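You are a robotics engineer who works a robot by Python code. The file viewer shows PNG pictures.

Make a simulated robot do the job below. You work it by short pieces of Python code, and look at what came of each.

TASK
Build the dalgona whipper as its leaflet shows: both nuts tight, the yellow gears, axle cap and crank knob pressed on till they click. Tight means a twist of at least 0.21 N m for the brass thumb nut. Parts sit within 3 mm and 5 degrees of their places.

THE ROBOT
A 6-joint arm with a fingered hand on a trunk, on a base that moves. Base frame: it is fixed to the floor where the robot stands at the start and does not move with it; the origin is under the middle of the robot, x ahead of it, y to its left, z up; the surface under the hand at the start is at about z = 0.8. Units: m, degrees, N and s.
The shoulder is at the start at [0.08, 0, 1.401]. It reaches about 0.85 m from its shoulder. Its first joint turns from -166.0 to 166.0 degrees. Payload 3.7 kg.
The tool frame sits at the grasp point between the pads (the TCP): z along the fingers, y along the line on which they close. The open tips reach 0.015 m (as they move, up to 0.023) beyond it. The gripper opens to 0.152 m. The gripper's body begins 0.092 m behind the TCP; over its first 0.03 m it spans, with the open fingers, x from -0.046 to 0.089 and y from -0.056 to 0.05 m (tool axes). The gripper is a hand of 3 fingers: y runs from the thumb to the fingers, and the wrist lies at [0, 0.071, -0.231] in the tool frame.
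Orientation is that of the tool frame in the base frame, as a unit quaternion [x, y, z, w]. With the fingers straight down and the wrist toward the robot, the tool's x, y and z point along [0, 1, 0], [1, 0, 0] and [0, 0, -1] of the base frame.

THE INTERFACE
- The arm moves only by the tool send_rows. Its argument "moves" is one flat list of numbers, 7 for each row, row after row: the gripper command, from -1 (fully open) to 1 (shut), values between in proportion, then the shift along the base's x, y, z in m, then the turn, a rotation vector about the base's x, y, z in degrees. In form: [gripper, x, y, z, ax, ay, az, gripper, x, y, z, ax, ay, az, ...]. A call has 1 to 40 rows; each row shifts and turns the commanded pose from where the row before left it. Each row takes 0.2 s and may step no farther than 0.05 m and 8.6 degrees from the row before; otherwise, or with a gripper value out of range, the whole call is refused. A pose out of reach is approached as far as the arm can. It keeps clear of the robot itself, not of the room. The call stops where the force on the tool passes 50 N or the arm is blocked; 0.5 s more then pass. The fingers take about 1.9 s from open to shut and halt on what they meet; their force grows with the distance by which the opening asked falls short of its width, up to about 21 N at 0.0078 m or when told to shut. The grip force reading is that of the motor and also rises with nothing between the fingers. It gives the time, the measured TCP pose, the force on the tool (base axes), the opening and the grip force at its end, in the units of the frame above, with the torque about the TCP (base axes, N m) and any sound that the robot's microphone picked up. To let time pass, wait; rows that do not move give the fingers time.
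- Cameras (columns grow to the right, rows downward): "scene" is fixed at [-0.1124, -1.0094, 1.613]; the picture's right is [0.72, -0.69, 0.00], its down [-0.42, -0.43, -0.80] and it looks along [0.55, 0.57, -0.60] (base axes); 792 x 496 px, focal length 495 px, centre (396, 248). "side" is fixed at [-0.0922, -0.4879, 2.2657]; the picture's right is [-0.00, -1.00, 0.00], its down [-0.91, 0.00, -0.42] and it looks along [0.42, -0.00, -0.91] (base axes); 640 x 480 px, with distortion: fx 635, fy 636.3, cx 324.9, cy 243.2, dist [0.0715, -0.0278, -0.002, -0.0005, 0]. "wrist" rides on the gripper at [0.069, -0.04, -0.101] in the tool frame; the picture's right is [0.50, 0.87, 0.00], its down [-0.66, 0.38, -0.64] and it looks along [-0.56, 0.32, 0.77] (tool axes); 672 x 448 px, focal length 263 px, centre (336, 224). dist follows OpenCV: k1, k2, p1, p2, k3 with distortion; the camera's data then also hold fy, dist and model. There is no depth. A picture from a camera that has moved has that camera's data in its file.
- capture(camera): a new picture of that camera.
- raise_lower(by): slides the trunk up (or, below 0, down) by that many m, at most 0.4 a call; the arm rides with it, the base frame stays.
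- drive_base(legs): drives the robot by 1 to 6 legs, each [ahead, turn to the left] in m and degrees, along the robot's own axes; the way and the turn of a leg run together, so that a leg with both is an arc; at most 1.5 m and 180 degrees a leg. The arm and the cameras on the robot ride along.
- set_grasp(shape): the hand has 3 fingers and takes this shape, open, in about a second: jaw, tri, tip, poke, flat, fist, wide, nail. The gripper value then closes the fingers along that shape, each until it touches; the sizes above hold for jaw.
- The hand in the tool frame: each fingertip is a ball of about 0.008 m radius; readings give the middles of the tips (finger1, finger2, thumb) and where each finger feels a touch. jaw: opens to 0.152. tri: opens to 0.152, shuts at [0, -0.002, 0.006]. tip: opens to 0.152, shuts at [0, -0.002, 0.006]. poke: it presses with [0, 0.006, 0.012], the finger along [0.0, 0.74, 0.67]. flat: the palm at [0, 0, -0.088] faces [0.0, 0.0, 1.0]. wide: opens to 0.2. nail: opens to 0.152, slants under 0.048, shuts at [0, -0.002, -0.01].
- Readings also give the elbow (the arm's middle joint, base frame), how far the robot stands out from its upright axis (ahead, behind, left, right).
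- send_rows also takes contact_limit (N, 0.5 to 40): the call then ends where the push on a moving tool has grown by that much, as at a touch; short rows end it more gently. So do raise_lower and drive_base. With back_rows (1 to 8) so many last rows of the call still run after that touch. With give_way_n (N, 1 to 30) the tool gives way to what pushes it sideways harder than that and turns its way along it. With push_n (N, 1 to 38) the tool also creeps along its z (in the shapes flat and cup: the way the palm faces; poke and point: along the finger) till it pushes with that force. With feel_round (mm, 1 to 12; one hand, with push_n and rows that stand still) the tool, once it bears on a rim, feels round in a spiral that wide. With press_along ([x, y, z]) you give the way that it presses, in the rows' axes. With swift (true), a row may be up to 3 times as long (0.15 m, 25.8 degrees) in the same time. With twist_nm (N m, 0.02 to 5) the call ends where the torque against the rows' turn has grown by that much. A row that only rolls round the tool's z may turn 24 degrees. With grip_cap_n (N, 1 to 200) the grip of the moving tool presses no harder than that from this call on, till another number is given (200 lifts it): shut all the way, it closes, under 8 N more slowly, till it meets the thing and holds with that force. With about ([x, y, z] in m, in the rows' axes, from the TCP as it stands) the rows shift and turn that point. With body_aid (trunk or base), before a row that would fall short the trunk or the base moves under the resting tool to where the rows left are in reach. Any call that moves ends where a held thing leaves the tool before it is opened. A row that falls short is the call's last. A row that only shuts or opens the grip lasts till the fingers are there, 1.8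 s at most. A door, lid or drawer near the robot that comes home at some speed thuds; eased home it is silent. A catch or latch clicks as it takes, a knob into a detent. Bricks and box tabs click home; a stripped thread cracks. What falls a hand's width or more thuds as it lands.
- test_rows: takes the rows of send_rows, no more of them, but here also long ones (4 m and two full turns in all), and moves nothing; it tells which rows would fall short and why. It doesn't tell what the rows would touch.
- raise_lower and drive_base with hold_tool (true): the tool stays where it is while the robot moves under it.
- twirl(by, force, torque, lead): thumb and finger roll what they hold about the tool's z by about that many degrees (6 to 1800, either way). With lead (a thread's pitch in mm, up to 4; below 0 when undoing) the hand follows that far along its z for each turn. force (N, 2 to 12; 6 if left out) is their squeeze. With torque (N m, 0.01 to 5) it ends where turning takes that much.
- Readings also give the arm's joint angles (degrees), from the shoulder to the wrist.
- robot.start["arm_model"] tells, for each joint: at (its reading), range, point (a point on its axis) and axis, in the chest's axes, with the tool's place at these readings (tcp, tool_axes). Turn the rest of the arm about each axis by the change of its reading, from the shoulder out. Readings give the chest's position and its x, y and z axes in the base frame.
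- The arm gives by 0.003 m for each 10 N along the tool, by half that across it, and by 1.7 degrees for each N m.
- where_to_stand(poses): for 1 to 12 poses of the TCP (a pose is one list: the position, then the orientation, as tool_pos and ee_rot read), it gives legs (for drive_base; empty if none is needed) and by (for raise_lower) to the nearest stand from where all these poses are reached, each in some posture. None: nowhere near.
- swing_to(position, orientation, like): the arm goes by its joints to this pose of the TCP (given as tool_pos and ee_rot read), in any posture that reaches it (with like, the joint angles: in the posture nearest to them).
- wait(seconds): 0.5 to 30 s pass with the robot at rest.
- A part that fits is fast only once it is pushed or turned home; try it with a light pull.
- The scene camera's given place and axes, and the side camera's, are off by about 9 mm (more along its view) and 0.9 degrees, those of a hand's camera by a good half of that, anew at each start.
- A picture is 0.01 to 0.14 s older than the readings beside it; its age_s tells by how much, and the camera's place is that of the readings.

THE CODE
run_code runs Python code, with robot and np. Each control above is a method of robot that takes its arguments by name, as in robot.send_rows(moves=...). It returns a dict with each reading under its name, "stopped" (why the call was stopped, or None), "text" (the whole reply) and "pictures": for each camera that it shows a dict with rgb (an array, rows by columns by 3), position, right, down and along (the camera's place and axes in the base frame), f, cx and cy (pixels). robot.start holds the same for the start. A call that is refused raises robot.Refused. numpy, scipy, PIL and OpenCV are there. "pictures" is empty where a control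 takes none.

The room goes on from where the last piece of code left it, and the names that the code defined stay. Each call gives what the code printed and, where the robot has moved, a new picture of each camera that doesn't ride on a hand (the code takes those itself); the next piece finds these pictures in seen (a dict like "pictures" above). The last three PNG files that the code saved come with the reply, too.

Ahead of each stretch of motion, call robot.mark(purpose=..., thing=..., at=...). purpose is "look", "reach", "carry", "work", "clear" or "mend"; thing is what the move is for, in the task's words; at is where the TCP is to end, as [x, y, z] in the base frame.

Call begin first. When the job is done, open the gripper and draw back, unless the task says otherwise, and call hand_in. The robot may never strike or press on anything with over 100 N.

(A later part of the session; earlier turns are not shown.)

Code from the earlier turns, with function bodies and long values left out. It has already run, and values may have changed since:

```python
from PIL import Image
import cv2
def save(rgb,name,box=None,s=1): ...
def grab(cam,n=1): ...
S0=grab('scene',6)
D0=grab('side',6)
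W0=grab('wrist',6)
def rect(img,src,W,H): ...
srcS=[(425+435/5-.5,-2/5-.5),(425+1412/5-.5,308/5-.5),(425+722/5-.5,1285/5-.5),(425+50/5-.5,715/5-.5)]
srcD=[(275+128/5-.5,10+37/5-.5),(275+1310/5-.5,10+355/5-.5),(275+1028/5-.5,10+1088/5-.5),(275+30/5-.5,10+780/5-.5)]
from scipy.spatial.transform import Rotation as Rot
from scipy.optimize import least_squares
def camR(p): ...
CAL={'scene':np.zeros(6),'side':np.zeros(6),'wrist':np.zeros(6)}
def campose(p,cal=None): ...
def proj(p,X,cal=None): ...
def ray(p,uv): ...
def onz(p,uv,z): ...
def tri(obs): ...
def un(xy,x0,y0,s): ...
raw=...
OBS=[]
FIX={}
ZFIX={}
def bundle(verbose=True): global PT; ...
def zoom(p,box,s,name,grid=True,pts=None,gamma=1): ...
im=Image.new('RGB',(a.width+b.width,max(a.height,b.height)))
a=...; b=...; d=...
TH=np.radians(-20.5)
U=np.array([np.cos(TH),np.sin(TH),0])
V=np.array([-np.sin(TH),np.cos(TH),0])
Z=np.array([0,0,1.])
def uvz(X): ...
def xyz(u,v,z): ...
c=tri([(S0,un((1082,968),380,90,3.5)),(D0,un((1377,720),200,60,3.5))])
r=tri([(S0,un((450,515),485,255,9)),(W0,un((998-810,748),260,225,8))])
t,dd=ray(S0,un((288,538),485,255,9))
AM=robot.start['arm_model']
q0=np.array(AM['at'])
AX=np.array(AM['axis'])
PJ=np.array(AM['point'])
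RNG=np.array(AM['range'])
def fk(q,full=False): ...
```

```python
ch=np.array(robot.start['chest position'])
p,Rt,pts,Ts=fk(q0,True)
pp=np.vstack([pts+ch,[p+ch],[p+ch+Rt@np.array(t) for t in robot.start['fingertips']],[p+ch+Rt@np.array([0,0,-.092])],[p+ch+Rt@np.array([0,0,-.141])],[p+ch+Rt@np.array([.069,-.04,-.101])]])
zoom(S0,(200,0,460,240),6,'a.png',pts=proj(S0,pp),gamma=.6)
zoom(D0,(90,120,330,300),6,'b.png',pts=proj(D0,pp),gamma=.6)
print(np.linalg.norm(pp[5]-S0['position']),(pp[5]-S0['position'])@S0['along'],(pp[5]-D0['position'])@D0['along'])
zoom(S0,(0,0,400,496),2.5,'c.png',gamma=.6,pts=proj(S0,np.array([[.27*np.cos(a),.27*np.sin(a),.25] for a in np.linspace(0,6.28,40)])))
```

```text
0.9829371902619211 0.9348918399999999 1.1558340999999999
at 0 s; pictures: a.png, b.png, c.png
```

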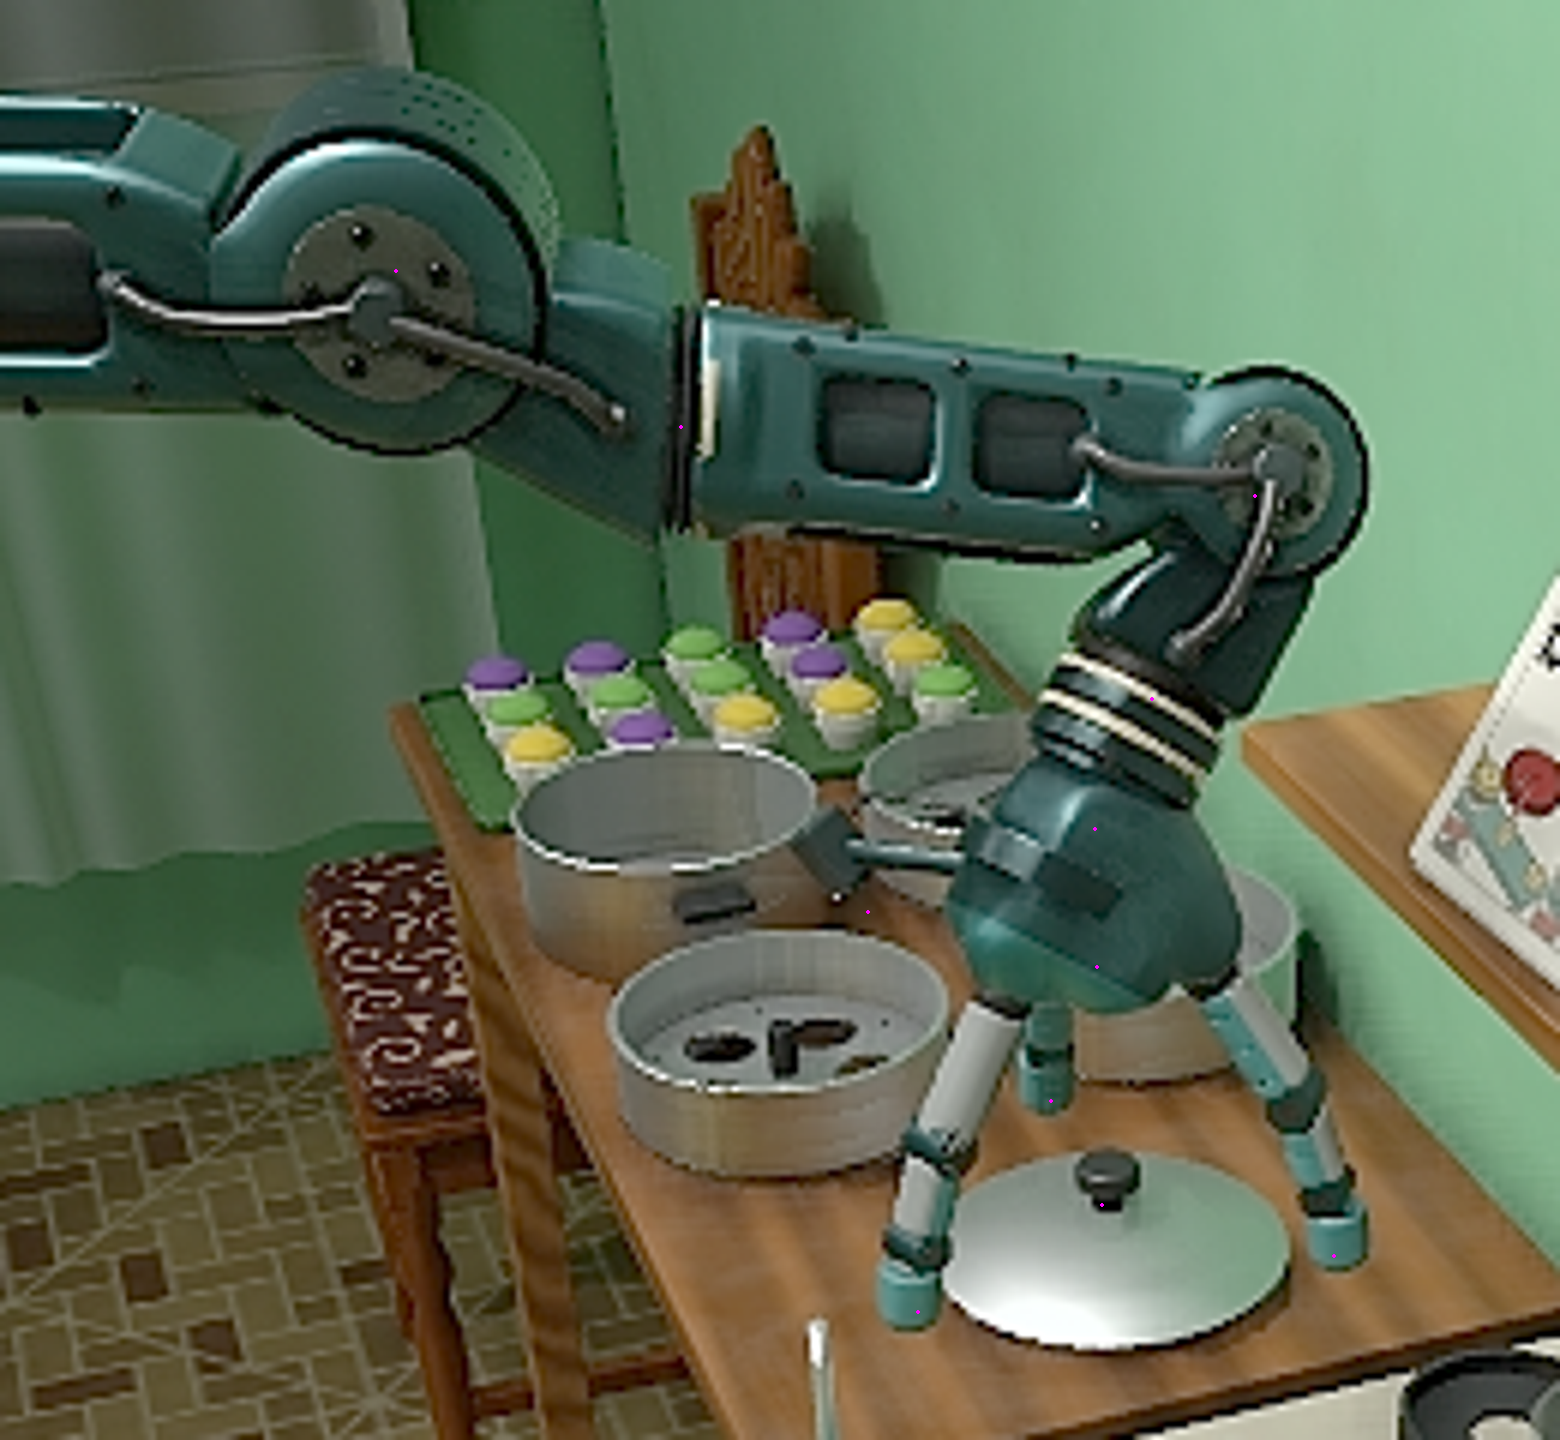

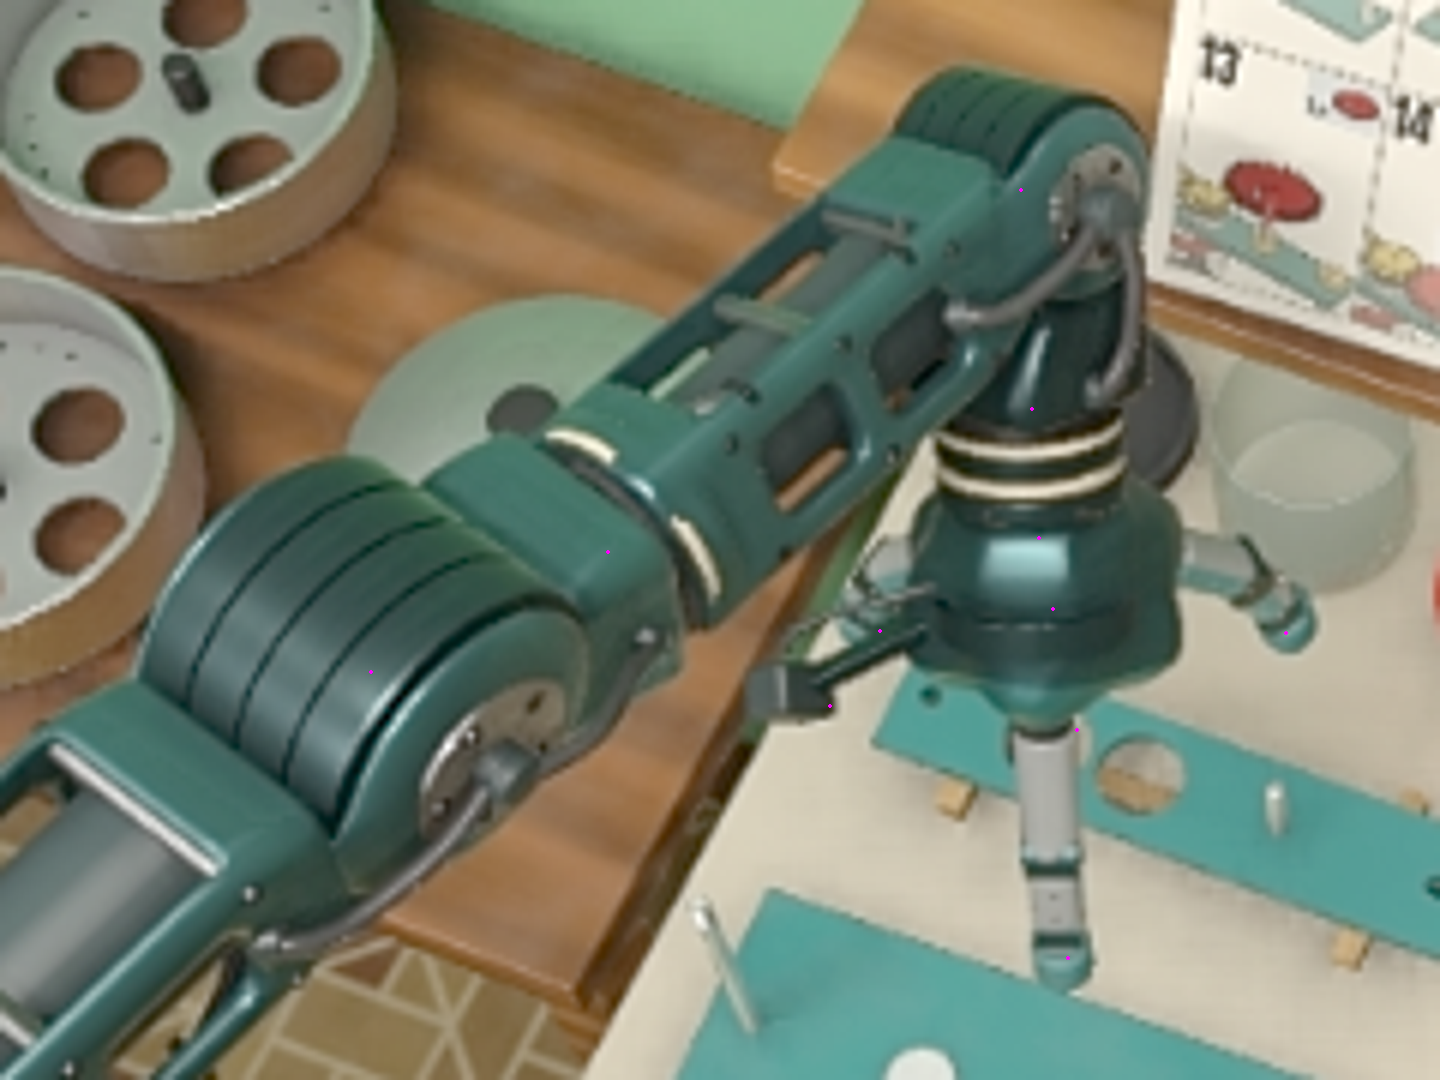

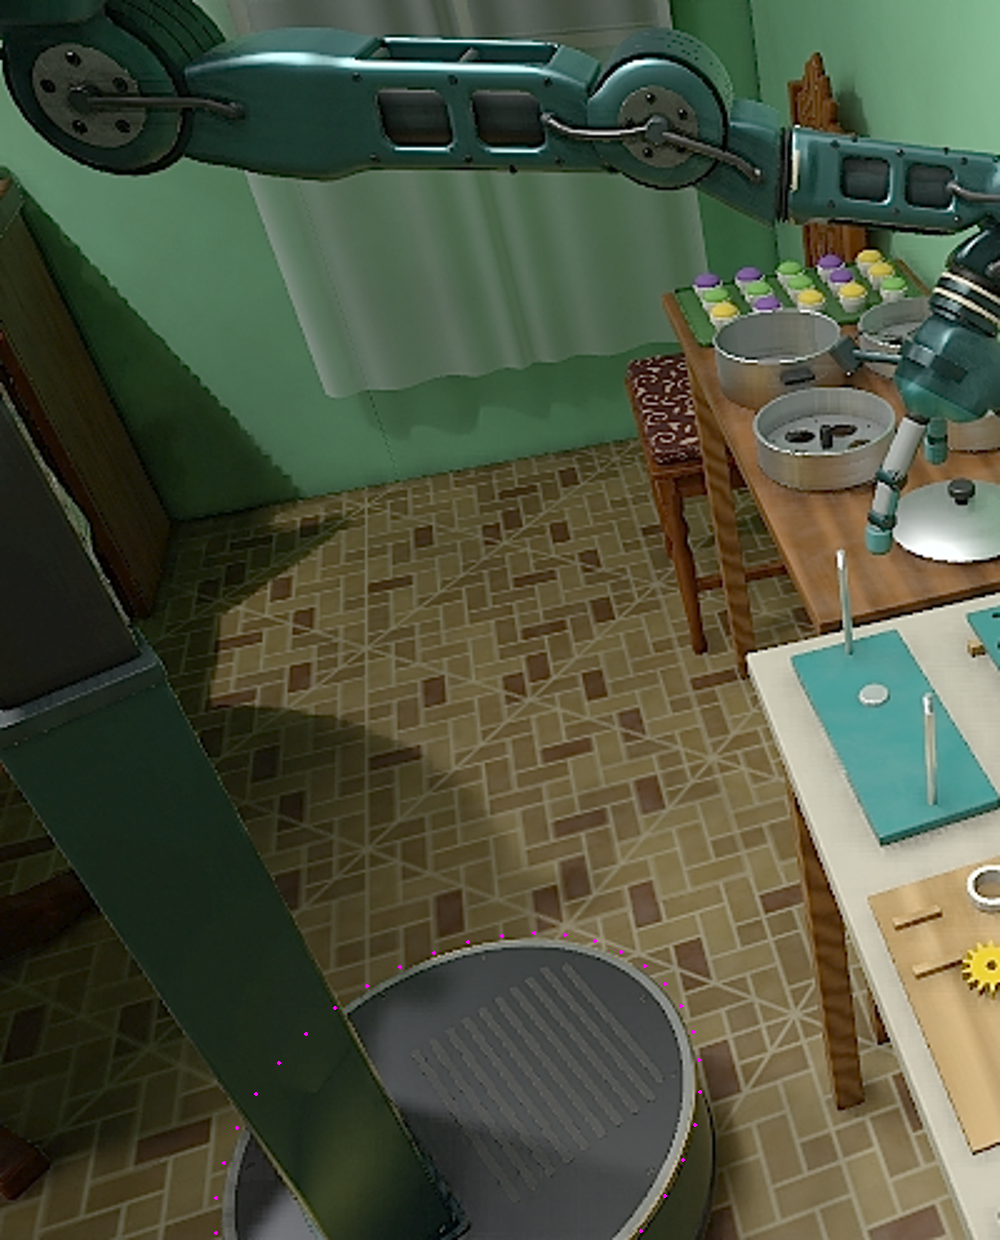

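```python
def Rtool(psi,tilt=0,tdir=180,roll=0):
    """psi: direction of tool y (wrist side), deg from +U ccw. tilt: hand's back leans toward direction tdir."""
    a=np.radians(psi); y=np.cos(a)*U+np.sin(a)*V; z=-Z; R=np.array([np.cross(y,z),y,z]).T
    b=np.radians(tdir); d=np.cos(b)*U+np.sin(b)*V
    return Rot.from_rotvec(np.cross(Z,d)*np.radians(tilt)).as_matrix()@R
L1=np.hypot(.0351,.3413); A1=np.arctan2(.0351,.3413); L2=np.hypot(.0351,.2617); A2=np.arctan2(.0351,.2617)
_,R0,_,_=fk(np.zeros(7),True); W_T=R0.T@(np.array([.0799,.0002,-.6029])-fk(np.zeros(7))[0])
def rx(a,ax): return Rot.from_rotvec(np.array(ax)*a).as_matrix()
def ik(p,R,sh,head):
    """sh: shoulder xyz; head: heading deg. returns list of q (two wrist branches), elbow, wrist"""
    w=p+R@W_T; Rh=rx(np.radians(head),[0,0,1]); d=Rh.T@(w-sh); r=np.hypot(d[0],d[1]); D=np.linalg.norm(d)
    if D>L1+L2-1e-4: return None
    q1=-np.arctan2(d[1],d[0]); line=np.arctan2(r,-d[2])
    al=np.arccos((L1**2+D*D-L2**2)/(2*L1*D)); be=np.arccos((L2**2+D*D-L1**2)/(2*L2*D))
    q2=line+al-A1; fa=line-be+A2; q4=q2-fa
    Rf=Rh@rx(-q1,[0,0,1])@rx(-fa,[0,1,0]); M=Rf.T@R@R0.T
    e=sh+Rh@rx(-q1,[0,0,1])@np.array([L1*np.sin(line+al),0,-L1*np.cos(line+al)])
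    a,b,c=Rot.from_matrix(M).as_euler('ZYZ')
    wrap=lambda x:(x+180)%360-180
    s=[]
    for (a_,b_,c_) in[(a,b,c),(a+np.pi,-b,c+np.pi)]:
        s.append(wrap(np.degrees([q1,q2,0,q4,-a_,-b_,-c_])))
    return s,e,w
p,Rt=fk(q0); print(ik(p+ch,Rt,ch+[.0799,0,0],0),W_T)
```

```text
([array([  37.3818,   78.4771,    0.    ,   -2.1623,  -24.9694, -112.4753,  -40.3984]), array([ 37.3818,  78.4771,   0.    ,  -2.1623, 155.0306, 112.4753, 139.6016])], array([ 0.351 , -0.2075,  1.3668]), array([ 0.5516, -0.3608,  1.2896])) [ 0.      0.0707 -0.2306]
at 0 s; pictures: none, as the robot has not moved
```

```python
def ik(p,R,sh,head):
    w=p+R@W_T; Rh=rx(np.radians(head),[0,0,1]); d=Rh.T@(w-sh); r=np.hypot(d[0],d[1]); D=np.linalg.norm(d)
    if D>L1+L2-1e-4 or D<.15: return None
    q1=-np.arctan2(d[1],d[0]); line=np.arctan2(r,-d[2])
    al=np.arccos((L1**2+D*D-L2**2)/(2*L1*D)); be=np.arccos((L2**2+D*D-L1**2)/(2*L2*D))
    q2=line-al-A1; fa=line+be+A2; q4=fa-q2
    Rf=Rh@rx(-q1,[0,0,1])@rx(-fa,[0,1,0]); M=Rf.T@R@R0.T
    e=sh+Rh@rx(-q1,[0,0,1])@np.array([L1*np.sin(line-al),0,-L1*np.cos(line-al)])
    a,b,c=Rot.from_matrix(M).as_euler('ZYZ')
    wrap=lambda x:(x+180)%360-180
    s=[wrap(np.degrees([q1,q2,0,q4,-a_,-b_,-c_])) for (a_,b_,c_) in[(a,b,c),(a+np.pi,-b,c+np.pi)]]
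    return s,e,w
qq=np.array([10,30,0,70,20,-50,-120.]); p,Rt=fk(qq); print(ik(p,Rt,np.array([.0799,0,0]),0)[0])
def margin(q):
    m=np.minimum(q-RNG[:,0],RNG[:,1]-q); m[2]=99; m[3]=min(m[3],q[3]-25); return m.min()
KP={'coaster':(.82,-.05,.815),'cup':(.816,-.157,.84),'ring':(.805,-.267,.815),'cap':(.75,-.443,.82),'w1':(.677,-.542,.815),'w2':(.464,-.542,.815),'yB':(.485,-.442,.82),'bush1':(.515,-.374,.82),'bridge':(.66,-.17,.825),'boss':(.507,-.109,.83),'bosshi':(.507,-.109,1.0),'pL':(.507,-.034,.93),'pLhi':(.507,-.034,1.05),'pR':(.507,-.263,.93),'pRhi':(.507,-.263,1.05)}
for shu,shv,shz in [(.22,-.25,1.2),(.22,-.25,1.3),(.24,-.25,1.38)]:
    sh=xyz(shu,shv,shz); print('--',shu,shv,shz)
    for k,v in KP.items():
        ok=''
        for psi in range(-180,180,10):
            r=ik(xyz(*v),Rtool(psi),sh,-70)
            c='.'
            if r:
                c='_'
                if margin(r[0][0])>3: c='A'
                elif margin(r[0][1])>3: c='b'
                if c in'Ab' and r[1][2]<.98: c='e'
            ok+=c
        print('%8s'%k,ok[:18],ok[18:])
```

```text
[array([   9.9738,   29.9884,    0.    ,   70.0448,   19.9465,  -50.0278, -119.9475]), array([   9.9738,   29.9884,    0.    ,   70.0448, -160.0535,   50.0278,   60.0525])]
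-- 0.22 -0.25 1.2
 coaster A__AAAA........... ................AA
     cup __AAAAAAA......... ............AAAAAA
    ring _eAAAAAAA......... ..........AAAAAAe_
     cap eeeAAAAAA......... ......AAAAAAeee___
      w1 eeeeAAAA__........ ...__AAAAeeeee__ee
      w2 e_________________ ________eeee___eee
      yB ee________________ __________eeee__ee
   bush1 eee_______________ ____________eee___
  bridge ___eeeeee_________ _____________eeeee
    boss ee___ee___________ _________________e
  bosshi __________________ __________________
      pL __________________ __________________
    pLhi __________________ __________________
      pR __________________ __________________
    pRhi __________________ __________________
-- 0.22 -0.25 1.3
 coaster .................. ..................
     cup A_AAAA_........... .............._AAA
    ring _AAAAA............ .............AAAAA
     cap AAAAAA............ .........AAAAAAA_A
      w1 AAAAAA_........... ......AAAAAAAA__AA
      w2 eeee______________ _____eeeeeeee_eeee
      yB eeeee_____________ _______eeeeeee__ee
   bush1 eeeeee____________ ________eeeeeee__e
  bridge A__AAAAAAAA_______ __________AAAAAAAA
    boss ee__eeeeeee_______ _____________eeeee
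  bosshi __________________ __________________
      pL eee___eee_________ _________________e
    pLhi __________________ __________________
      pR __________________ _______________e__
    pRhi __________________ __________________
-- 0.24 -0.25 1.38
 coaster .................. ..................
     cup A_A_.............. ................._
    ring _AA_.............. ..............._AA
     cap AAAA.............. ...........AAAAA_A
      w1 AAAA.............. ........_AAAAA__AA
      w2 AAAAAA____________ __AAAAAAAAAA__AAAA
      yB AAAAAAA___________ _____AAAAAAAAA_AAA
   bush1 AAAAAAAA__________ ______AAAAAAAAA__A
  bridge A_AAAAAAAAAAAA____ _______AAAAAAAAAAA
    boss AAA_AAAAAAAAA_____ ____________AAAAAA
  bosshi AA___AA___________ _________________A
      pL AAA__AAAAAAA______ _______________AAA
    pLhi __________________ __________________
      pR _AAAAAA___________ ____________AAAAA_
    pRhi __________________ __________________
at 0 s; pictures: none, as the robot has not moved
```

```python
def okpose(p,R,sh,head=-70,m=4):
    r=ik(p,R,sh,head)
    if not r: return None
    e=uvz(r[1])
    if e[2]<1.0 and e[0]>.36: return None
    if margin(r[0][0])>m: return r[0][0]
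for shu,shv in [(.22,-.25),(.2,-.2),(.24,-.3)]:
    print('--',shu,shv)
    for k,v in KP.items():
        s=''
        for psi in [-170,-150,-120,-90,-60,60,90,120,150,170]:
            zs=[z for z in np.arange(1.0,1.481,.02) if okpose(xyz(*v),Rtool(psi),xyz(shu,shv,z)) is not None]
            s+=' %4d:%s'%(psi,'%.2f-%.2f'%(min(zs),max(zs)) if zs else '         ')
        print('%7s'%k,s)
```

```text
-- 0.22 -0.25
coaster  -170:1.24-1.24 -150:1.18-1.24 -120:1.14-1.20  -90:           -60:            60:            90:           120:           150:1.12-1.16  170:1.16-1.22
    cup  -170:          -150:1.20-1.34 -120:1.16-1.28  -90:1.04-1.14  -60:            60:            90:           120:1.12-1.22  150:1.18-1.30  170:1.20-1.34
   ring  -170:1.24-1.34 -150:1.22-1.32 -120:1.18-1.26  -90:1.10-1.14  -60:            60:            90:1.12-1.16  120:1.20-1.28  150:1.22-1.34  170:1.32-1.34
    cap  -170:1.26-1.36 -150:1.24-1.34 -120:1.18-1.28  -90:           -60:            60:1.16-1.20   90:1.20-1.30  120:1.24-1.36  150:1.28-1.38  170:1.28-1.38
     w1  -170:1.26-1.38 -150:1.24-1.34 -120:1.20-1.28  -90:           -60:            60:1.20-1.30   90:1.24-1.36  120:1.28-1.40  150:           170:1.28-1.40
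     w2  -170:1.22-1.48 -150:1.28-1.48 -120:1.38-1.48  -90:1.44-1.44  -60:1.44-1.44   60:1.26-1.48   90:1.18-1.48  120:1.34-1.48  150:1.16-1.48  170:1.18-1.48
     yB  -170:1.22-1.48 -150:1.26-1.48 -120:1.38-1.48  -90:1.44-1.48  -60:1.48-1.48   60:1.32-1.48   90:1.24-1.48  120:1.18-1.48  150:           170:1.18-1.48
  bush1  -170:1.20-1.48 -150:1.24-1.48 -120:1.32-1.48  -90:1.42-1.48  -60:1.48-1.48   60:1.38-1.48   90:1.28-1.48  120:1.20-1.48  150:1.44-1.48  170:1.26-1.48
 bridge  -170:          -150:1.26-1.48 -120:1.32-1.48  -90:1.30-1.46  -60:1.34-1.42   60:1.38-1.38   90:1.32-1.42  120:1.30-1.46  150:1.28-1.48  170:1.26-1.48
   boss  -170:1.20-1.48 -150:          -120:1.20-1.48  -90:1.28-1.48  -60:1.38-1.48   60:1.48-1.48   90:1.44-1.48  120:1.34-1.48  150:1.24-1.48  170:1.22-1.48
 bosshi  -170:1.38-1.48 -150:          -120:1.38-1.48  -90:1.44-1.48  -60:            60:            90:           120:           150:1.42-1.48  170:1.38-1.48
     pL  -170:1.28-1.48 -150:          -120:1.28-1.48  -90:1.32-1.48  -60:1.42-1.48   60:            90:           120:1.48-1.48  150:1.36-1.48  170:1.32-1.48
   pLhi  -170:1.40-1.48 -150:          -120:1.40-1.48  -90:1.44-1.48  -60:            60:            90:           120:           150:1.48-1.48  170:1.44-1.48
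     pR  -170:1.36-1.48 -150:1.32-1.48 -120:1.38-1.48  -90:1.48-1.48  -60:            60:            90:1.46-1.48  120:1.36-1.48  150:1.32-1.48  170:         
   pRhi  -170:1.48-1.48 -150:1.44-1.48 -120:           -90:           -60:            60:            90:           120:1.48-1.48  150:1.44-1.48  170:         
-- 0.2 -0.2
coaster  -170:          -150:1.16-1.22 -120:1.10-1.14  -90:           -60:            60:            90:           120:           150:1.10-1.16  170:1.14-1.22
    cup  -170:          -150:1.18-1.30 -120:1.12-1.22  -90:           -60:            60:            90:           120:1.08-1.18  150:1.16-1.28  170:1.18-1.30
   ring  -170:1.20-1.30 -150:1.18-1.28 -120:1.12-1.18  -90:           -60:            60:            90:           120:1.16-1.22  150:1.20-1.30  170:         
    cap  -170:1.20-1.30 -150:1.18-1.26 -120:1.06-1.10  -90:           -60:            60:            90:1.14-1.22  120:1.20-1.30  150:           170:1.22-1.32
     w1  -170:1.20-1.30 -150:1.18-1.26 -120:1.08-1.10  -90:           -60:            60:1.12-1.18   90:1.20-1.28  120:1.24-1.34  150:           170:1.22-1.34
     w2  -170:1.20-1.48 -150:1.26-1.46 -120:1.36-1.42  -90:           -60:            60:1.22-1.48   90:1.14-1.48  120:1.42-1.48  150:1.12-1.48  170:1.14-1.48
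     yB  -170:1.20-1.48 -150:1.26-1.48 -120:1.36-1.48  -90:1.44-1.46  -60:1.44-1.44   60:1.30-1.48   90:1.20-1.48  120:1.16-1.48  150:1.32-1.48  170:1.18-1.48
  bush1  -170:1.20-1.48 -150:1.24-1.48 -120:1.34-1.48  -90:1.42-1.48  -60:1.46-1.46   60:1.34-1.48   90:1.24-1.48  120:1.18-1.48  150:           170:1.18-1.48
 bridge  -170:1.48-1.48 -150:1.26-1.48 -120:1.30-1.48  -90:1.28-1.44  -60:1.36-1.38   60:1.36-1.38   90:1.30-1.42  120:1.30-1.46  150:1.26-1.48  170:1.24-1.48
   boss  -170:1.48-1.48 -150:1.24-1.48 -120:1.22-1.48  -90:1.30-1.48  -60:1.40-1.48   60:1.48-1.48   90:1.42-1.48  120:1.32-1.48  150:1.22-1.48  170:1.20-1.48
 bosshi  -170:          -150:1.42-1.48 -120:1.40-1.48  -90:1.48-1.48  -60:            60:            90:           120:1.48-1.48  150:1.40-1.48  170:1.38-1.48
     pL  -170:1.28-1.48 -150:          -120:1.30-1.48  -90:1.36-1.48  -60:1.46-1.48   60:            90:           120:1.44-1.48  150:1.34-1.48  170:1.30-1.48
   pLhi  -170:1.40-1.48 -150:          -120:1.42-1.48  -90:1.48-1.48  -60:            60:            90:           120:           150:1.46-1.48  170:1.42-1.48
     pR  -170:1.30-1.48 -150:1.32-1.48 -120:1.40-1.48  -90:           -60:            60:            90:1.42-1.48  120:1.34-1.48  150:1.30-1.48  170:         
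   pRhi  -170:1.42-1.48 -150:1.44-1.48 -120:           -90:           -60:            60:            90:           120:1.46-1.48  150:1.42-1.48  170:         
-- 0.24 -0.3
coaster  -170:1.18-1.24 -150:          -120:1.14-1.20  -90:           -60:            60:            90:           120:           150:1.10-1.14  170:1.14-1.22
    cup  -170:          -150:1.22-1.36 -120:1.18-1.32  -90:1.12-1.22  -60:            60:            90:           120:1.12-1.22  150:1.20-1.32  170:1.22-1.34
   ring  -170:1.38-1.38 -150:1.26-1.36 -120:1.22-1.32  -90:1.16-1.24  -60:            60:            90:1.14-1.22  120:1.22-1.30  150:1.24-1.36  170:1.26-1.38
    cap  -170:1.28-1.42 -150:1.28-1.40 -120:1.24-1.34  -90:1.24-1.28  -60:            60:1.24-1.28   90:1.24-1.36  120:1.28-1.40  150:1.28-1.42  170:         
     w1  -170:1.30-1.44 -150:1.28-1.42 -120:1.26-1.36  -90:1.30-1.30  -60:            60:1.24-1.36   90:1.28-1.42  120:1.30-1.44  150:           170:1.30-1.46
     w2  -170:1.24-1.48 -150:1.30-1.48 -120:1.40-1.48  -90:1.46-1.48  -60:1.48-1.48   60:1.28-1.48   90:1.20-1.48  120:1.24-1.48  150:1.18-1.48  170:1.20-1.48
     yB  -170:1.22-1.48 -150:1.26-1.48 -120:1.36-1.48  -90:1.46-1.48  -60:            60:1.36-1.48   90:1.26-1.48  120:1.20-1.48  150:           170:1.22-1.48
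  bush1  -170:1.22-1.48 -150:1.22-1.48 -120:1.30-1.48  -90:1.42-1.48  -60:1.48-1.48   60:1.42-1.48   90:1.30-1.48  120:1.22-1.48  150:1.22-1.48  170:         
 bridge  -170:1.44-1.48 -150:1.30-1.48 -120:1.32-1.48  -90:1.32-1.48  -60:1.34-1.44   60:            90:1.34-1.42  120:1.30-1.46  150:1.32-1.48  170:1.30-1.48
   boss  -170:1.20-1.48 -150:          -120:1.20-1.48  -90:1.24-1.48  -60:1.34-1.48   60:1.48-1.48   90:1.46-1.48  120:1.38-1.48  150:1.28-1.48  170:1.22-1.48
 bosshi  -170:1.36-1.48 -150:          -120:1.36-1.48  -90:1.42-1.48  -60:            60:            90:           120:           150:1.44-1.48  170:1.40-1.48
     pL  -170:1.28-1.48 -150:1.32-1.48 -120:1.32-1.48  -90:1.30-1.48  -60:1.38-1.48   60:            90:           120:1.48-1.48  150:1.38-1.48  170:1.32-1.48
   pLhi  -170:1.40-1.48 -150:1.44-1.48 -120:1.44-1.48  -90:1.42-1.48  -60:            60:            90:           120:           150:           170:1.44-1.48
     pR  -170:          -150:1.34-1.48 -120:1.36-1.48  -90:1.44-1.48  -60:            60:            90:           120:1.40-1.48  150:1.32-1.48  170:1.34-1.48
   pRhi  -170:          -150:1.46-1.48 -120:1.48-1.48  -90:           -60:            60:            90:           120:           150:1.44-1.48  170:1.46-1.48
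at 0 s; pictures: none, as the robot has not moved
```

```python
def okpose2(p,R,sh,head=-70,m=4):
    r=ik(p,R,sh,head)
    if not r: return None
    e=uvz(r[1])
    if e[2]<.93 and e[0]>.36: return None
    if margin(r[0][0])>m: return 'A'
    if margin(r[0][1])>m: return 'b'
WP={'w2 lo':(.807,-.427,.935),'w2 hi':(.807,-.427,1.04),'w1 hi':(.807,-.369,1.04),'H1 hi':(.507,-.088,1.06),'H1 lo':(.507,-.088,.95)}
for shu,shv in [(.22,-.25),(.22,-.3)]:
  for roll in (0,120,-120):
    print('--',shu,shv,'roll',roll)
    for k,v in WP.items():
        s=''
        for hd in [-60,-40,-20,0,20,40,60]:
            R=Rtool(180+hd+roll,80,180+hd)
            zs=[(z,okpose2(xyz(*v),R,xyz(shu,shv,z))) for z in np.arange(1.0,1.481,.02)]
            za=[z for z,c in zs if c=='A']; zb=[z for z,c in zs if c=='b']
            s+=' %3d:%s'%(hd,'A%.2f-%.2f'%(min(za),max(za)) if za else 'b%.2f-%.2f'%(min(zb),max(zb)) if zb else '          ')
        print('%7s'%k,s)
```

```text
-- 0.22 -0.25 roll 0
  w2 lo  -60:A1.22-1.28 -40:A1.22-1.34 -20:A1.10-1.18   0:A1.10-1.36  20:A1.24-1.30  40:A1.16-1.20  60:          
  w2 hi  -60:A1.20-1.38 -40:A1.24-1.44 -20:A1.20-1.28   0:A1.20-1.46  20:A1.22-1.40  40:A1.16-1.30  60:          
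  w1 hi  -60:A1.20-1.36 -40:A1.24-1.44 -20:A1.20-1.38   0:A1.18-1.44  20:A1.24-1.44  40:A1.18-1.36  60:A1.06-1.20
  H1 hi  -60:A1.00-1.30 -40:A1.04-1.40 -20:A1.14-1.48   0:A1.24-1.48  20:A1.28-1.48  40:A1.28-1.48  60:A1.24-1.48
  H1 lo  -60:A1.00-1.18 -40:A1.00-1.30 -20:A1.02-1.42   0:A1.14-1.48  20:A1.18-1.48  40:A1.18-1.48  60:A1.14-1.48
-- 0.22 -0.25 roll 120
  w2 lo  -60:A1.24-1.42 -40:A1.24-1.46 -20:A1.22-1.46   0:A1.22-1.42  20:A1.16-1.32  40:            60:          
  w2 hi  -60:A1.18-1.48 -40:A1.22-1.48 -20:A1.22-1.48   0:A1.18-1.48  20:A1.18-1.42  40:            60:          
  w1 hi  -60:A1.18-1.48 -40:A1.22-1.48 -20:A1.22-1.48   0:A1.20-1.48  20:A1.14-1.48  40:A1.34-1.34  60:          
  H1 hi  -60:A1.26-1.48 -40:A1.22-1.48 -20:A1.34-1.48   0:A1.38-1.48  20:A1.40-1.48  40:A1.36-1.48  60:          
  H1 lo  -60:A1.16-1.40 -40:A1.10-1.46 -20:A1.22-1.48   0:A1.28-1.48  20:A1.28-1.48  40:A1.26-1.48  60:A1.40-1.48
-- 0.22 -0.25 roll -120
  w2 lo  -60:A1.16-1.28 -40:A1.22-1.40 -20:A1.24-1.44   0:A1.22-1.46  20:A1.24-1.44  40:A1.20-1.38  60:A1.12-1.26
  w2 hi  -60:A1.26-1.38 -40:A1.16-1.48 -20:A1.20-1.48   0:A1.22-1.48  20:A1.20-1.48  40:A1.14-1.48  60:A1.00-1.36
  w1 hi  -60:A1.32-1.38 -40:A1.14-1.48 -20:A1.20-1.48   0:A1.24-1.48  20:A1.22-1.48  40:A1.18-1.48  60:A1.06-1.42
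  H1 hi  -60:           -40:           -20:A1.00-1.00   0:A1.00-1.00  20:A1.36-1.48  40:A1.40-1.48  60:A1.38-1.48
  H1 lo  -60:           -40:           -20:             0:A1.40-1.48  20:A1.26-1.48  40:A1.28-1.48  60:A1.28-1.48
-- 0.22 -0.3 roll 0
  w2 lo  -60:A1.22-1.26 -40:A1.26-1.34 -20:A1.08-1.26   0:A1.08-1.36  20:A1.16-1.32  40:A1.20-1.24  60:A1.08-1.08
  w2 hi  -60:A1.20-1.38 -40:A1.24-1.44 -20:A1.20-1.38   0:A1.18-1.46  20:A1.24-1.44  40:A1.18-1.34  60:A1.06-1.18
  w1 hi  -60:A1.18-1.36 -40:A1.24-1.44 -20:A1.20-1.48   0:A1.18-1.36  20:A1.22-1.46  40:A1.22-1.38  60:A1.12-1.26
  H1 hi  -60:A1.00-1.26 -40:A1.00-1.38 -20:A1.06-1.48   0:A1.20-1.48  20:A1.26-1.48  40:A1.28-1.34  60:A1.26-1.48
  H1 lo  -60:A1.00-1.14 -40:A1.00-1.26 -20:A1.00-1.40   0:A1.08-1.48  20:A1.16-1.48  40:A1.18-1.24  60:A1.14-1.48
-- 0.22 -0.3 roll 120
  w2 lo  -60:A1.24-1.42 -40:A1.22-1.46 -20:A1.20-1.48   0:A1.24-1.44  20:A1.20-1.36  40:A1.22-1.24  60:          
  w2 hi  -60:A1.18-1.48 -40:A1.22-1.48 -20:A1.22-1.48   0:A1.20-1.48  20:A1.14-1.48  40:A1.34-1.34  60:          
  w1 hi  -60:A1.18-1.48 -40:A1.22-1.48 -20:A1.24-1.48   0:A1.22-1.48  20:A1.16-1.48  40:A1.34-1.40  60:          
  H1 hi  -60:A1.26-1.48 -40:A1.20-1.48 -20:A1.28-1.48   0:A1.36-1.48  20:A1.38-1.48  40:A1.36-1.48  60:A1.40-1.48
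  H1 lo  -60:A1.16-1.48 -40:A1.08-1.44 -20:A1.16-1.48   0:A1.24-1.48  20:A1.28-1.48  40:A1.26-1.48  60:A1.28-1.48
-- 0.22 -0.3 roll -120
  w2 lo  -60:A1.22-1.26 -40:A1.22-1.38 -20:A1.24-1.44   0:A1.20-1.48  20:A1.20-1.44  40:A1.22-1.40  60:A1.16-1.32
  w2 hi  -60:A1.32-1.38 -40:A1.14-1.48 -20:A1.20-1.48   0:A1.24-1.48  20:A1.22-1.48  40:A1.18-1.48  60:A1.06-1.42
  w1 hi  -60:           -40:A1.18-1.48 -20:A1.20-1.48   0:A1.24-1.48  20:A1.24-1.48  40:A1.20-1.48  60:A1.12-1.46
  H1 hi  -60:           -40:           -20:             0:A1.00-1.02  20:A1.32-1.48  40:A1.38-1.48  60:A1.38-1.48
  H1 lo  -60:           -40:           -20:             0:A1.42-1.48  20:A1.22-1.48  40:A1.26-1.48  60:A1.26-1.48
at 0 s; pictures: none, as the robot has not moved
```

```python
from scipy.spatial.transform import Slerp
from scipy.interpolate import PchipInterpolator
ST=dict(robot.start); GRIP=-1.; LOG=[]
def upd(r,show=True):
    global ST
    ST={**ST,**r}; LOG.append(r)
    if show: rep(r)
    return r
def cur(): return np.array(ST['tool_pos']),Rot.from_quat(ST['ee_rot']).as_matrix()
def tips(): 
    p,R=cur(); return p+np.array(ST['fingertips'])@R.T
def rep(r):
    p,R=cur(); y=R[:,1]
    print('t',r.get('t'),'stop',r.get('stopped'),'| uvz',uvz(p),'psi %.1f'%np.degrees(np.arctan2(y@V,y@U)),'zaxis',uvz(R[:,2]).round(3),'F',uvz(np.array(r['contact_force'])).round(1),'T',uvz(np.array(r['ft_torque'])).round(3),'w',r['grip_width'],'gf',r['grip_force'],'q',r['joint angles'],'ch %.3f'%r['chest position'][2])
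    skip=('t:','tool_pos','ee_rot','contact_force','ft_torque','grip_width','grip_force','shape','joint angles','elbow','trunk travel','robot x','stands out','chest')
    for l in r['text'].split('\n'):
        if not l.startswith(skip): print('   ',l)
def shoulder():
    ax=np.array(ST['chest axes']); return np.array(ST['chest position'])+.0799*ax[0], np.degrees(np.arctan2(ax[0][1],ax[0][0]))
def g_of(w): return float(np.clip(1-2*w/.152,-1,1))
def plan(wps,vmax=.04,wmax=8.,start=None,ease=True):
    """wps: list of (uvz, R or None, grip or None). Smooth path; returns list of (p,R,g)"""
    p0,R0_=start or cur(); Ps=[p0];Rs=[R0_];Gs=[GRIP]
    for w in wps:
        Ps.append(xyz(*w[0])); Rs.append(Rs[-1] if len(w)<2 or w[1] is None else w[1]); Gs.append(Gs[-1] if len(w)<3 or w[2] is None else w[2])
    Ps=np.array(Ps); RR=Rot.from_matrix(np.array(Rs))
    c=np.array([max(np.linalg.norm(Ps[i+1]-Ps[i])/vmax,np.degrees((RR[i+1]*RR[i].inv()).magnitude())/wmax,.05) for i in range(len(wps))])
    s=np.r_[0,np.cumsum(c)]; f=PchipInterpolator(s,Ps); sl=Slerp(s,RR)
    ss=np.linspace(0,s[-1],600); pp=f(ss); rr=sl(ss)
    dc=np.maximum(np.linalg.norm(np.diff(pp,axis=0),axis=1)/vmax,np.degrees((rr[1:]*rr[:-1].inv()).magnitude())/wmax)+1e-9
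    C=np.r_[0,np.cumsum(dc)]
    n=int(np.ceil(C[-1]+(1.0 if ease and C[-1]>1.5 else 0))); n=max(n,1); w=np.ones(n)
    if ease and n>2: w[0]=.5; w[-1]=.5
    tt=np.interp(np.cumsum(w)/w.sum()*C[-1],C,ss); tt[-1]=s[-1]
    return [(f(t),sl(t).as_matrix(),float(np.interp(t,s,Gs))) for t in tt]
def torows(path,start=None):
    p,R=start or cur(); out=[]
    for q,Q,g in path:
        out+=[float(g),*map(float,q-p),*map(float,Rot.from_matrix(Q@R.T).as_rotvec(degrees=True))]; p,R=q,Q
    return out
SHELF=(np.array([.682,-2,1.122]),np.array([1,0.,1.16]))
def boxd(X,lo,hi):
    d=np.maximum(lo-X,X-hi); return np.linalg.norm(np.maximum(d,0),axis=-1)+np.minimum(d.max(-1),0)
OBST={'postL':(.507,-.034,.945,.005),'postR':(.507,-.263,.945,.005)}
def spheres(p,R,sh,hd):
    r=ik(p,R,sh,hd)
    if not r: return None,None
    s,e,w=r; S=[]
    T=lambda a:p+R@np.array(a)
    S+=[(T([0,0,-.115]),.052),(T([.074,-.043,-.113]),.02)]
    for a in np.linspace(0,1,4): S.append((T([0,0,-.146])*(1-a)+w*a,.035))
    S.append((w,.038))
    for a in np.linspace(0,1,7): S.append((w*(1-a)+e*a,.038+.012*a))
    for a in np.linspace(0,1,5): S.append((e*(1-a)+sh*a,.05))
    return s,S
def check(path,sh=None,hd=None,verbose=False):
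    s0,h0=shoulder(); sh=s0 if sh is None else sh; hd=h0 if hd is None else hd
    res=[];qs=[]
    for p,R,g in path:
        s,S=spheres(p,R,sh,hd)
        if s is None: print('unreach',uvz(p)); continue
        X=uvz(np.array([a for a,b in S])); rad=np.array([b for a,b in S])
        d1=(boxd(X,*SHELF)-rad).min(); d2=(boxd(X,np.array([.41,-2,.7]),np.array([1,.03,.83]))-rad).min()
        d3=min([(np.hypot(np.maximum(np.hypot(X[:,0]-o[0],X[:,1]-o[1])-o[3],0),np.maximum(X[:,2]-o[2],0))-rad).min() for o in OBST.values()])
        q=s[0]; res.append((d1,d2,d3,margin(q))); qs.append(q)
        if verbose: print(uvz(p).round(3),q.round(0),np.round(res[-1],3))
    qs=np.array(qs)
    print('rows',len(path),'min shelf,table,obst,margin',np.min(res,0).round(3),'max dq',np.abs(np.diff(qs,axis=0)).max(0).round(0) if len(qs)>1 else '', 'end q',qs[-1].round(0))
def run(path,show=True,**kw):
    global GRIP
    rows=torows(path)
    for i in range(0,len(rows),280):
        r=robot.send_rows(moves=rows[i:i+280],**kw); GRIP=rows[i:i+280][-7]; upd(r,show)
        if r['stopped']: break
    return r
def mark(purpose,thing,at): robot.mark(purpose=purpose,thing=thing,at=[float(v) for v in xyz(*at)])
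pa=plan([((.57,-.16,1.02),Rtool(80)),((.58,-.15,.99),Rtool(145))])
check(pa,verbose=True)
print(robot.test_rows(moves=torows(pa))['text'])
p,R,_=pa[-1]
for hd,dd in [(-20,0),(-45,0),(-71,0),(-71,.1),(-71,.2),(-71,.268)]:
    a=np.radians(hd); check([pa[-1]],np.array([(dd+.08)*np.cos(a),(dd+.08)*np.sin(a),1.40]),hd)
```

```text
[ 0.575 -0.168  1.056] [  37.   66.    0.   31.  -31. -125.  -52.] [ 0.056  0.289  0.2   -9.995]
[ 0.574 -0.167  1.05 ] [  36.   62.    0.   38.  -35. -124.  -62.] [ 0.056  0.283  0.195 -9.077]
[ 0.573 -0.166  1.045] [  35.   58.    0.   44.  -38. -122.  -70.] [ 0.057  0.278  0.19  -7.076]
[ 0.572 -0.164  1.039] [  35.   55.    0.   50.  -41. -119.  -78.] [ 0.058  0.272  0.186 -4.417]
[ 0.571 -0.163  1.034] [  34.   53.    0.   54.  -42. -116.  -86.] [ 0.059  0.267  0.182 -1.316]
[ 0.571 -0.162  1.03 ] [  34.   50.    0.   59.  -43. -113.  -93.] [0.059 0.263 0.178 2.084]
[ 0.57  -0.161  1.025] [  34.   48.    0.   63.  -43. -109.  -99.] [0.06  0.258 0.174 5.676]
[ 0.57  -0.16   1.021] [  34.   45.    0.   67.  -42. -106. -106.] [0.06  0.254 0.171 9.377]
[ 0.57  -0.159  1.016] [  34.   43.    0.   70.  -40. -102. -112.] [ 0.06   0.249  0.168 13.13 ]
[ 0.57  -0.158  1.012] [  34.   41.    0.   73.  -38.  -98. -119.] [ 0.06   0.245  0.165 16.894]
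[ 0.571 -0.157  1.009] [  34.   39.    0.   76.  -36.  -94. -125.] [ 0.059  0.242  0.162 20.603]
[ 0.572 -0.156  1.005] [  34.   38.    0.   78.  -32.  -91. -132.] [ 0.058  0.238  0.157 24.191]
[ 0.573 -0.155  1.001] [  35.   36.    0.   80.  -29.  -87. -138.] [ 0.057  0.234  0.153 27.589]
[ 0.575 -0.153  0.998] [  36.   35.    0.   81.  -24.  -84. -145.] [ 0.055  0.231  0.151 26.788]
[ 0.577 -0.152  0.995] [  36.   34.    0.   82.  -20.  -81. -152.] [ 0.054  0.228  0.15  19.646]
[ 0.579 -0.151  0.991] [  37.   34.    0.   83.  -14.  -79. -160.] [ 0.052  0.224  0.15  12.212]
[ 0.58 -0.15  0.99] [  38.   34.    0.   83.  -12.  -78. -164.] [0.051 0.223 0.151 8.387]
rows 17 min shelf,table,obst,margin [ 0.051  0.223  0.15  -9.995] max dq [1. 4. 0. 7. 5. 4. 9.] end q [  38.   34.    0.   83.  -12.  -78. -164.]
would fall short: row 2, 3, 4, 5, 6, 7, 8, 9, 10, 11, 12, 13, 14, 15, 16 (row 2: joint 3 at its end (1 is at the shoulder); short by 0.006 m and 8.0 degrees; another posture of the arm reaches the last pose; with body_aid the robot looks for a place from which the rows are in reach)
fingertips at the last pose, as now bent (base frame): [[0.407, -0.351, 0.985], [0.528, -0.268, 0.985], [0.539, -0.414, 0.985]]
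rows 1 min shelf,table,obst,margin [ 0.051  0.223  0.151 10.67 ] max dq  end q [  14.   32.    0.   87.  -14.  -80. -161.]
rows 1 min shelf,table,obst,margin [ 0.051  0.223  0.151 14.428] max dq  end q [ -15.   32.    0.   87.  -16.  -81. -158.]
rows 1 min shelf,table,obst,margin [ 0.051  0.223  0.151 18.532] max dq  end q [ -45.   35.    0.   81.  -19.  -80. -153.]
rows 1 min shelf,table,obst,margin [ 0.051  0.223  0.151 23.534] max dq  end q [ -55.   24.    0.  100.  -24.  -91. -148.]
rows 1 min shelf,table,obst,margin [ 0.051  0.223  0.151 15.066] max dq  end q [ -68.   17.    0.  112.  -31. -100. -141.]
rows 1 min shelf,table,obst,margin [0.051 0.212 0.151 9.157] max dq  end q [ -78.   14.    0.  116.  -36. -106. -135.]
at 0 s; pictures: scene, side
```

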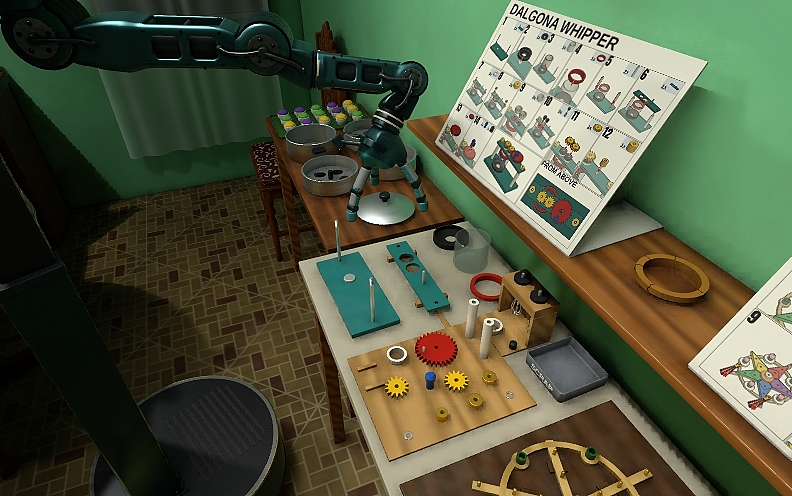

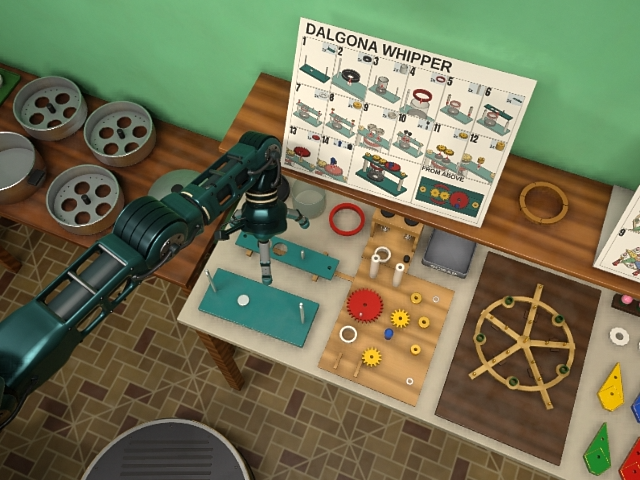

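```python
sh,hd=shoulder()
tp,tR=xyz(.58,-.15,1.0),Rtool(145)
q1=ik(tp,tR,sh,hd)[0][0]; print(q1)
for a in np.linspace(0,1,9):
    q=q0*(1-a)+q1*a; p,R,pts,_=fk(q,True)
    tt=uvz(p+ch+np.array(ST['fingertips'])@R.T)
    print(uvz(p+ch).round(3),'wrist',uvz(pts[5]+ch).round(3),'tips',tt.round(2).tolist())
```

```text
[  37.5488   34.151     0.       84.0515  -11.6209  -79.8124 -163.9792]
[ 0.576 -0.169  1.059] wrist [ 0.643 -0.145  1.29 ] tips [[0.59, -0.09, 1.05], [0.64, -0.22, 1.05], [0.5, -0.2, 1.05]]
[ 0.6   -0.151  1.041] wrist [ 0.643 -0.145  1.278] tips [[0.59, -0.07, 1.05], [0.68, -0.19, 1.03], [0.53, -0.2, 1.02]]
[ 0.615 -0.136  1.027] wrist [ 0.639 -0.144  1.267] tips [[0.59, -0.06, 1.04], [0.7, -0.15, 1.02], [0.56, -0.2, 1.0]]
[ 0.621 -0.125  1.017] wrist [ 0.631 -0.142  1.257] tips [[0.57, -0.06, 1.03], [0.7, -0.12, 1.02], [0.59, -0.19, 0.98]]
[ 0.619 -0.119  1.008] wrist [ 0.617 -0.138  1.249] tips [[0.55, -0.07, 1.02], [0.7, -0.09, 1.02], [0.61, -0.19, 0.97]]
[ 0.611 -0.119  1.001] wrist [ 0.6   -0.132  1.242] tips [[0.53, -0.09, 1.01], [0.68, -0.07, 1.01], [0.63, -0.19, 0.97]]
[ 0.601 -0.124  0.996] wrist [ 0.578 -0.126  1.236] tips [[0.52, -0.12, 1.0], [0.65, -0.06, 1.01], [0.64, -0.2, 0.97]]
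[ 0.591 -0.135  0.995] wrist [ 0.552 -0.118  1.233] tips [[0.51, -0.15, 0.99], [0.62, -0.06, 1.0], [0.65, -0.2, 0.98]]
[ 0.58 -0.15  1.  ] wrist [ 0.522 -0.109  1.231] tips [[0.5, -0.19, 0.99], [0.59, -0.07, 0.99], [0.65, -0.2, 0.99]]
at 0 s; pictures: none, as the robot has not moved
```

```python
mark('reach','black cup seat',(.58,-.15,1.0))
r=upd(robot.swing_to(position=tp.tolist(),orientation=Rot.from_matrix(tR).as_quat().tolist(),like=q1.tolist()))
W1=grab('wrist',3); S1=grab('scene',3); D1=grab('side',3)
zoom(W1,(0,0,672,448),2.5,'a.png',pts=proj(W1,np.array([v for k,v in PT.items() if (v-W1['position'])@W1['along']>.05])))
```

```text
t 3.0 stop None | uvz [ 0.58   -0.1499  1.0001] psi 145.3 zaxis [ 0.003 -0.    -1.   ] F [ 0.2  0.3 -0.2] T [-0.006 -0.013  0.01 ] w 0.1517 gf 0.2 q [37.7, 34.0, 0.0, 84.3, -11.3, -79.6, -164.3] ch 1.401
    fingertips: [[0.0723, 0.0418, 0.0057], [-0.0723, 0.0416, 0.0063], [-0.0001, -0.0838, 0.0055]]
at 3 s; pictures: scene, side, a.png
```

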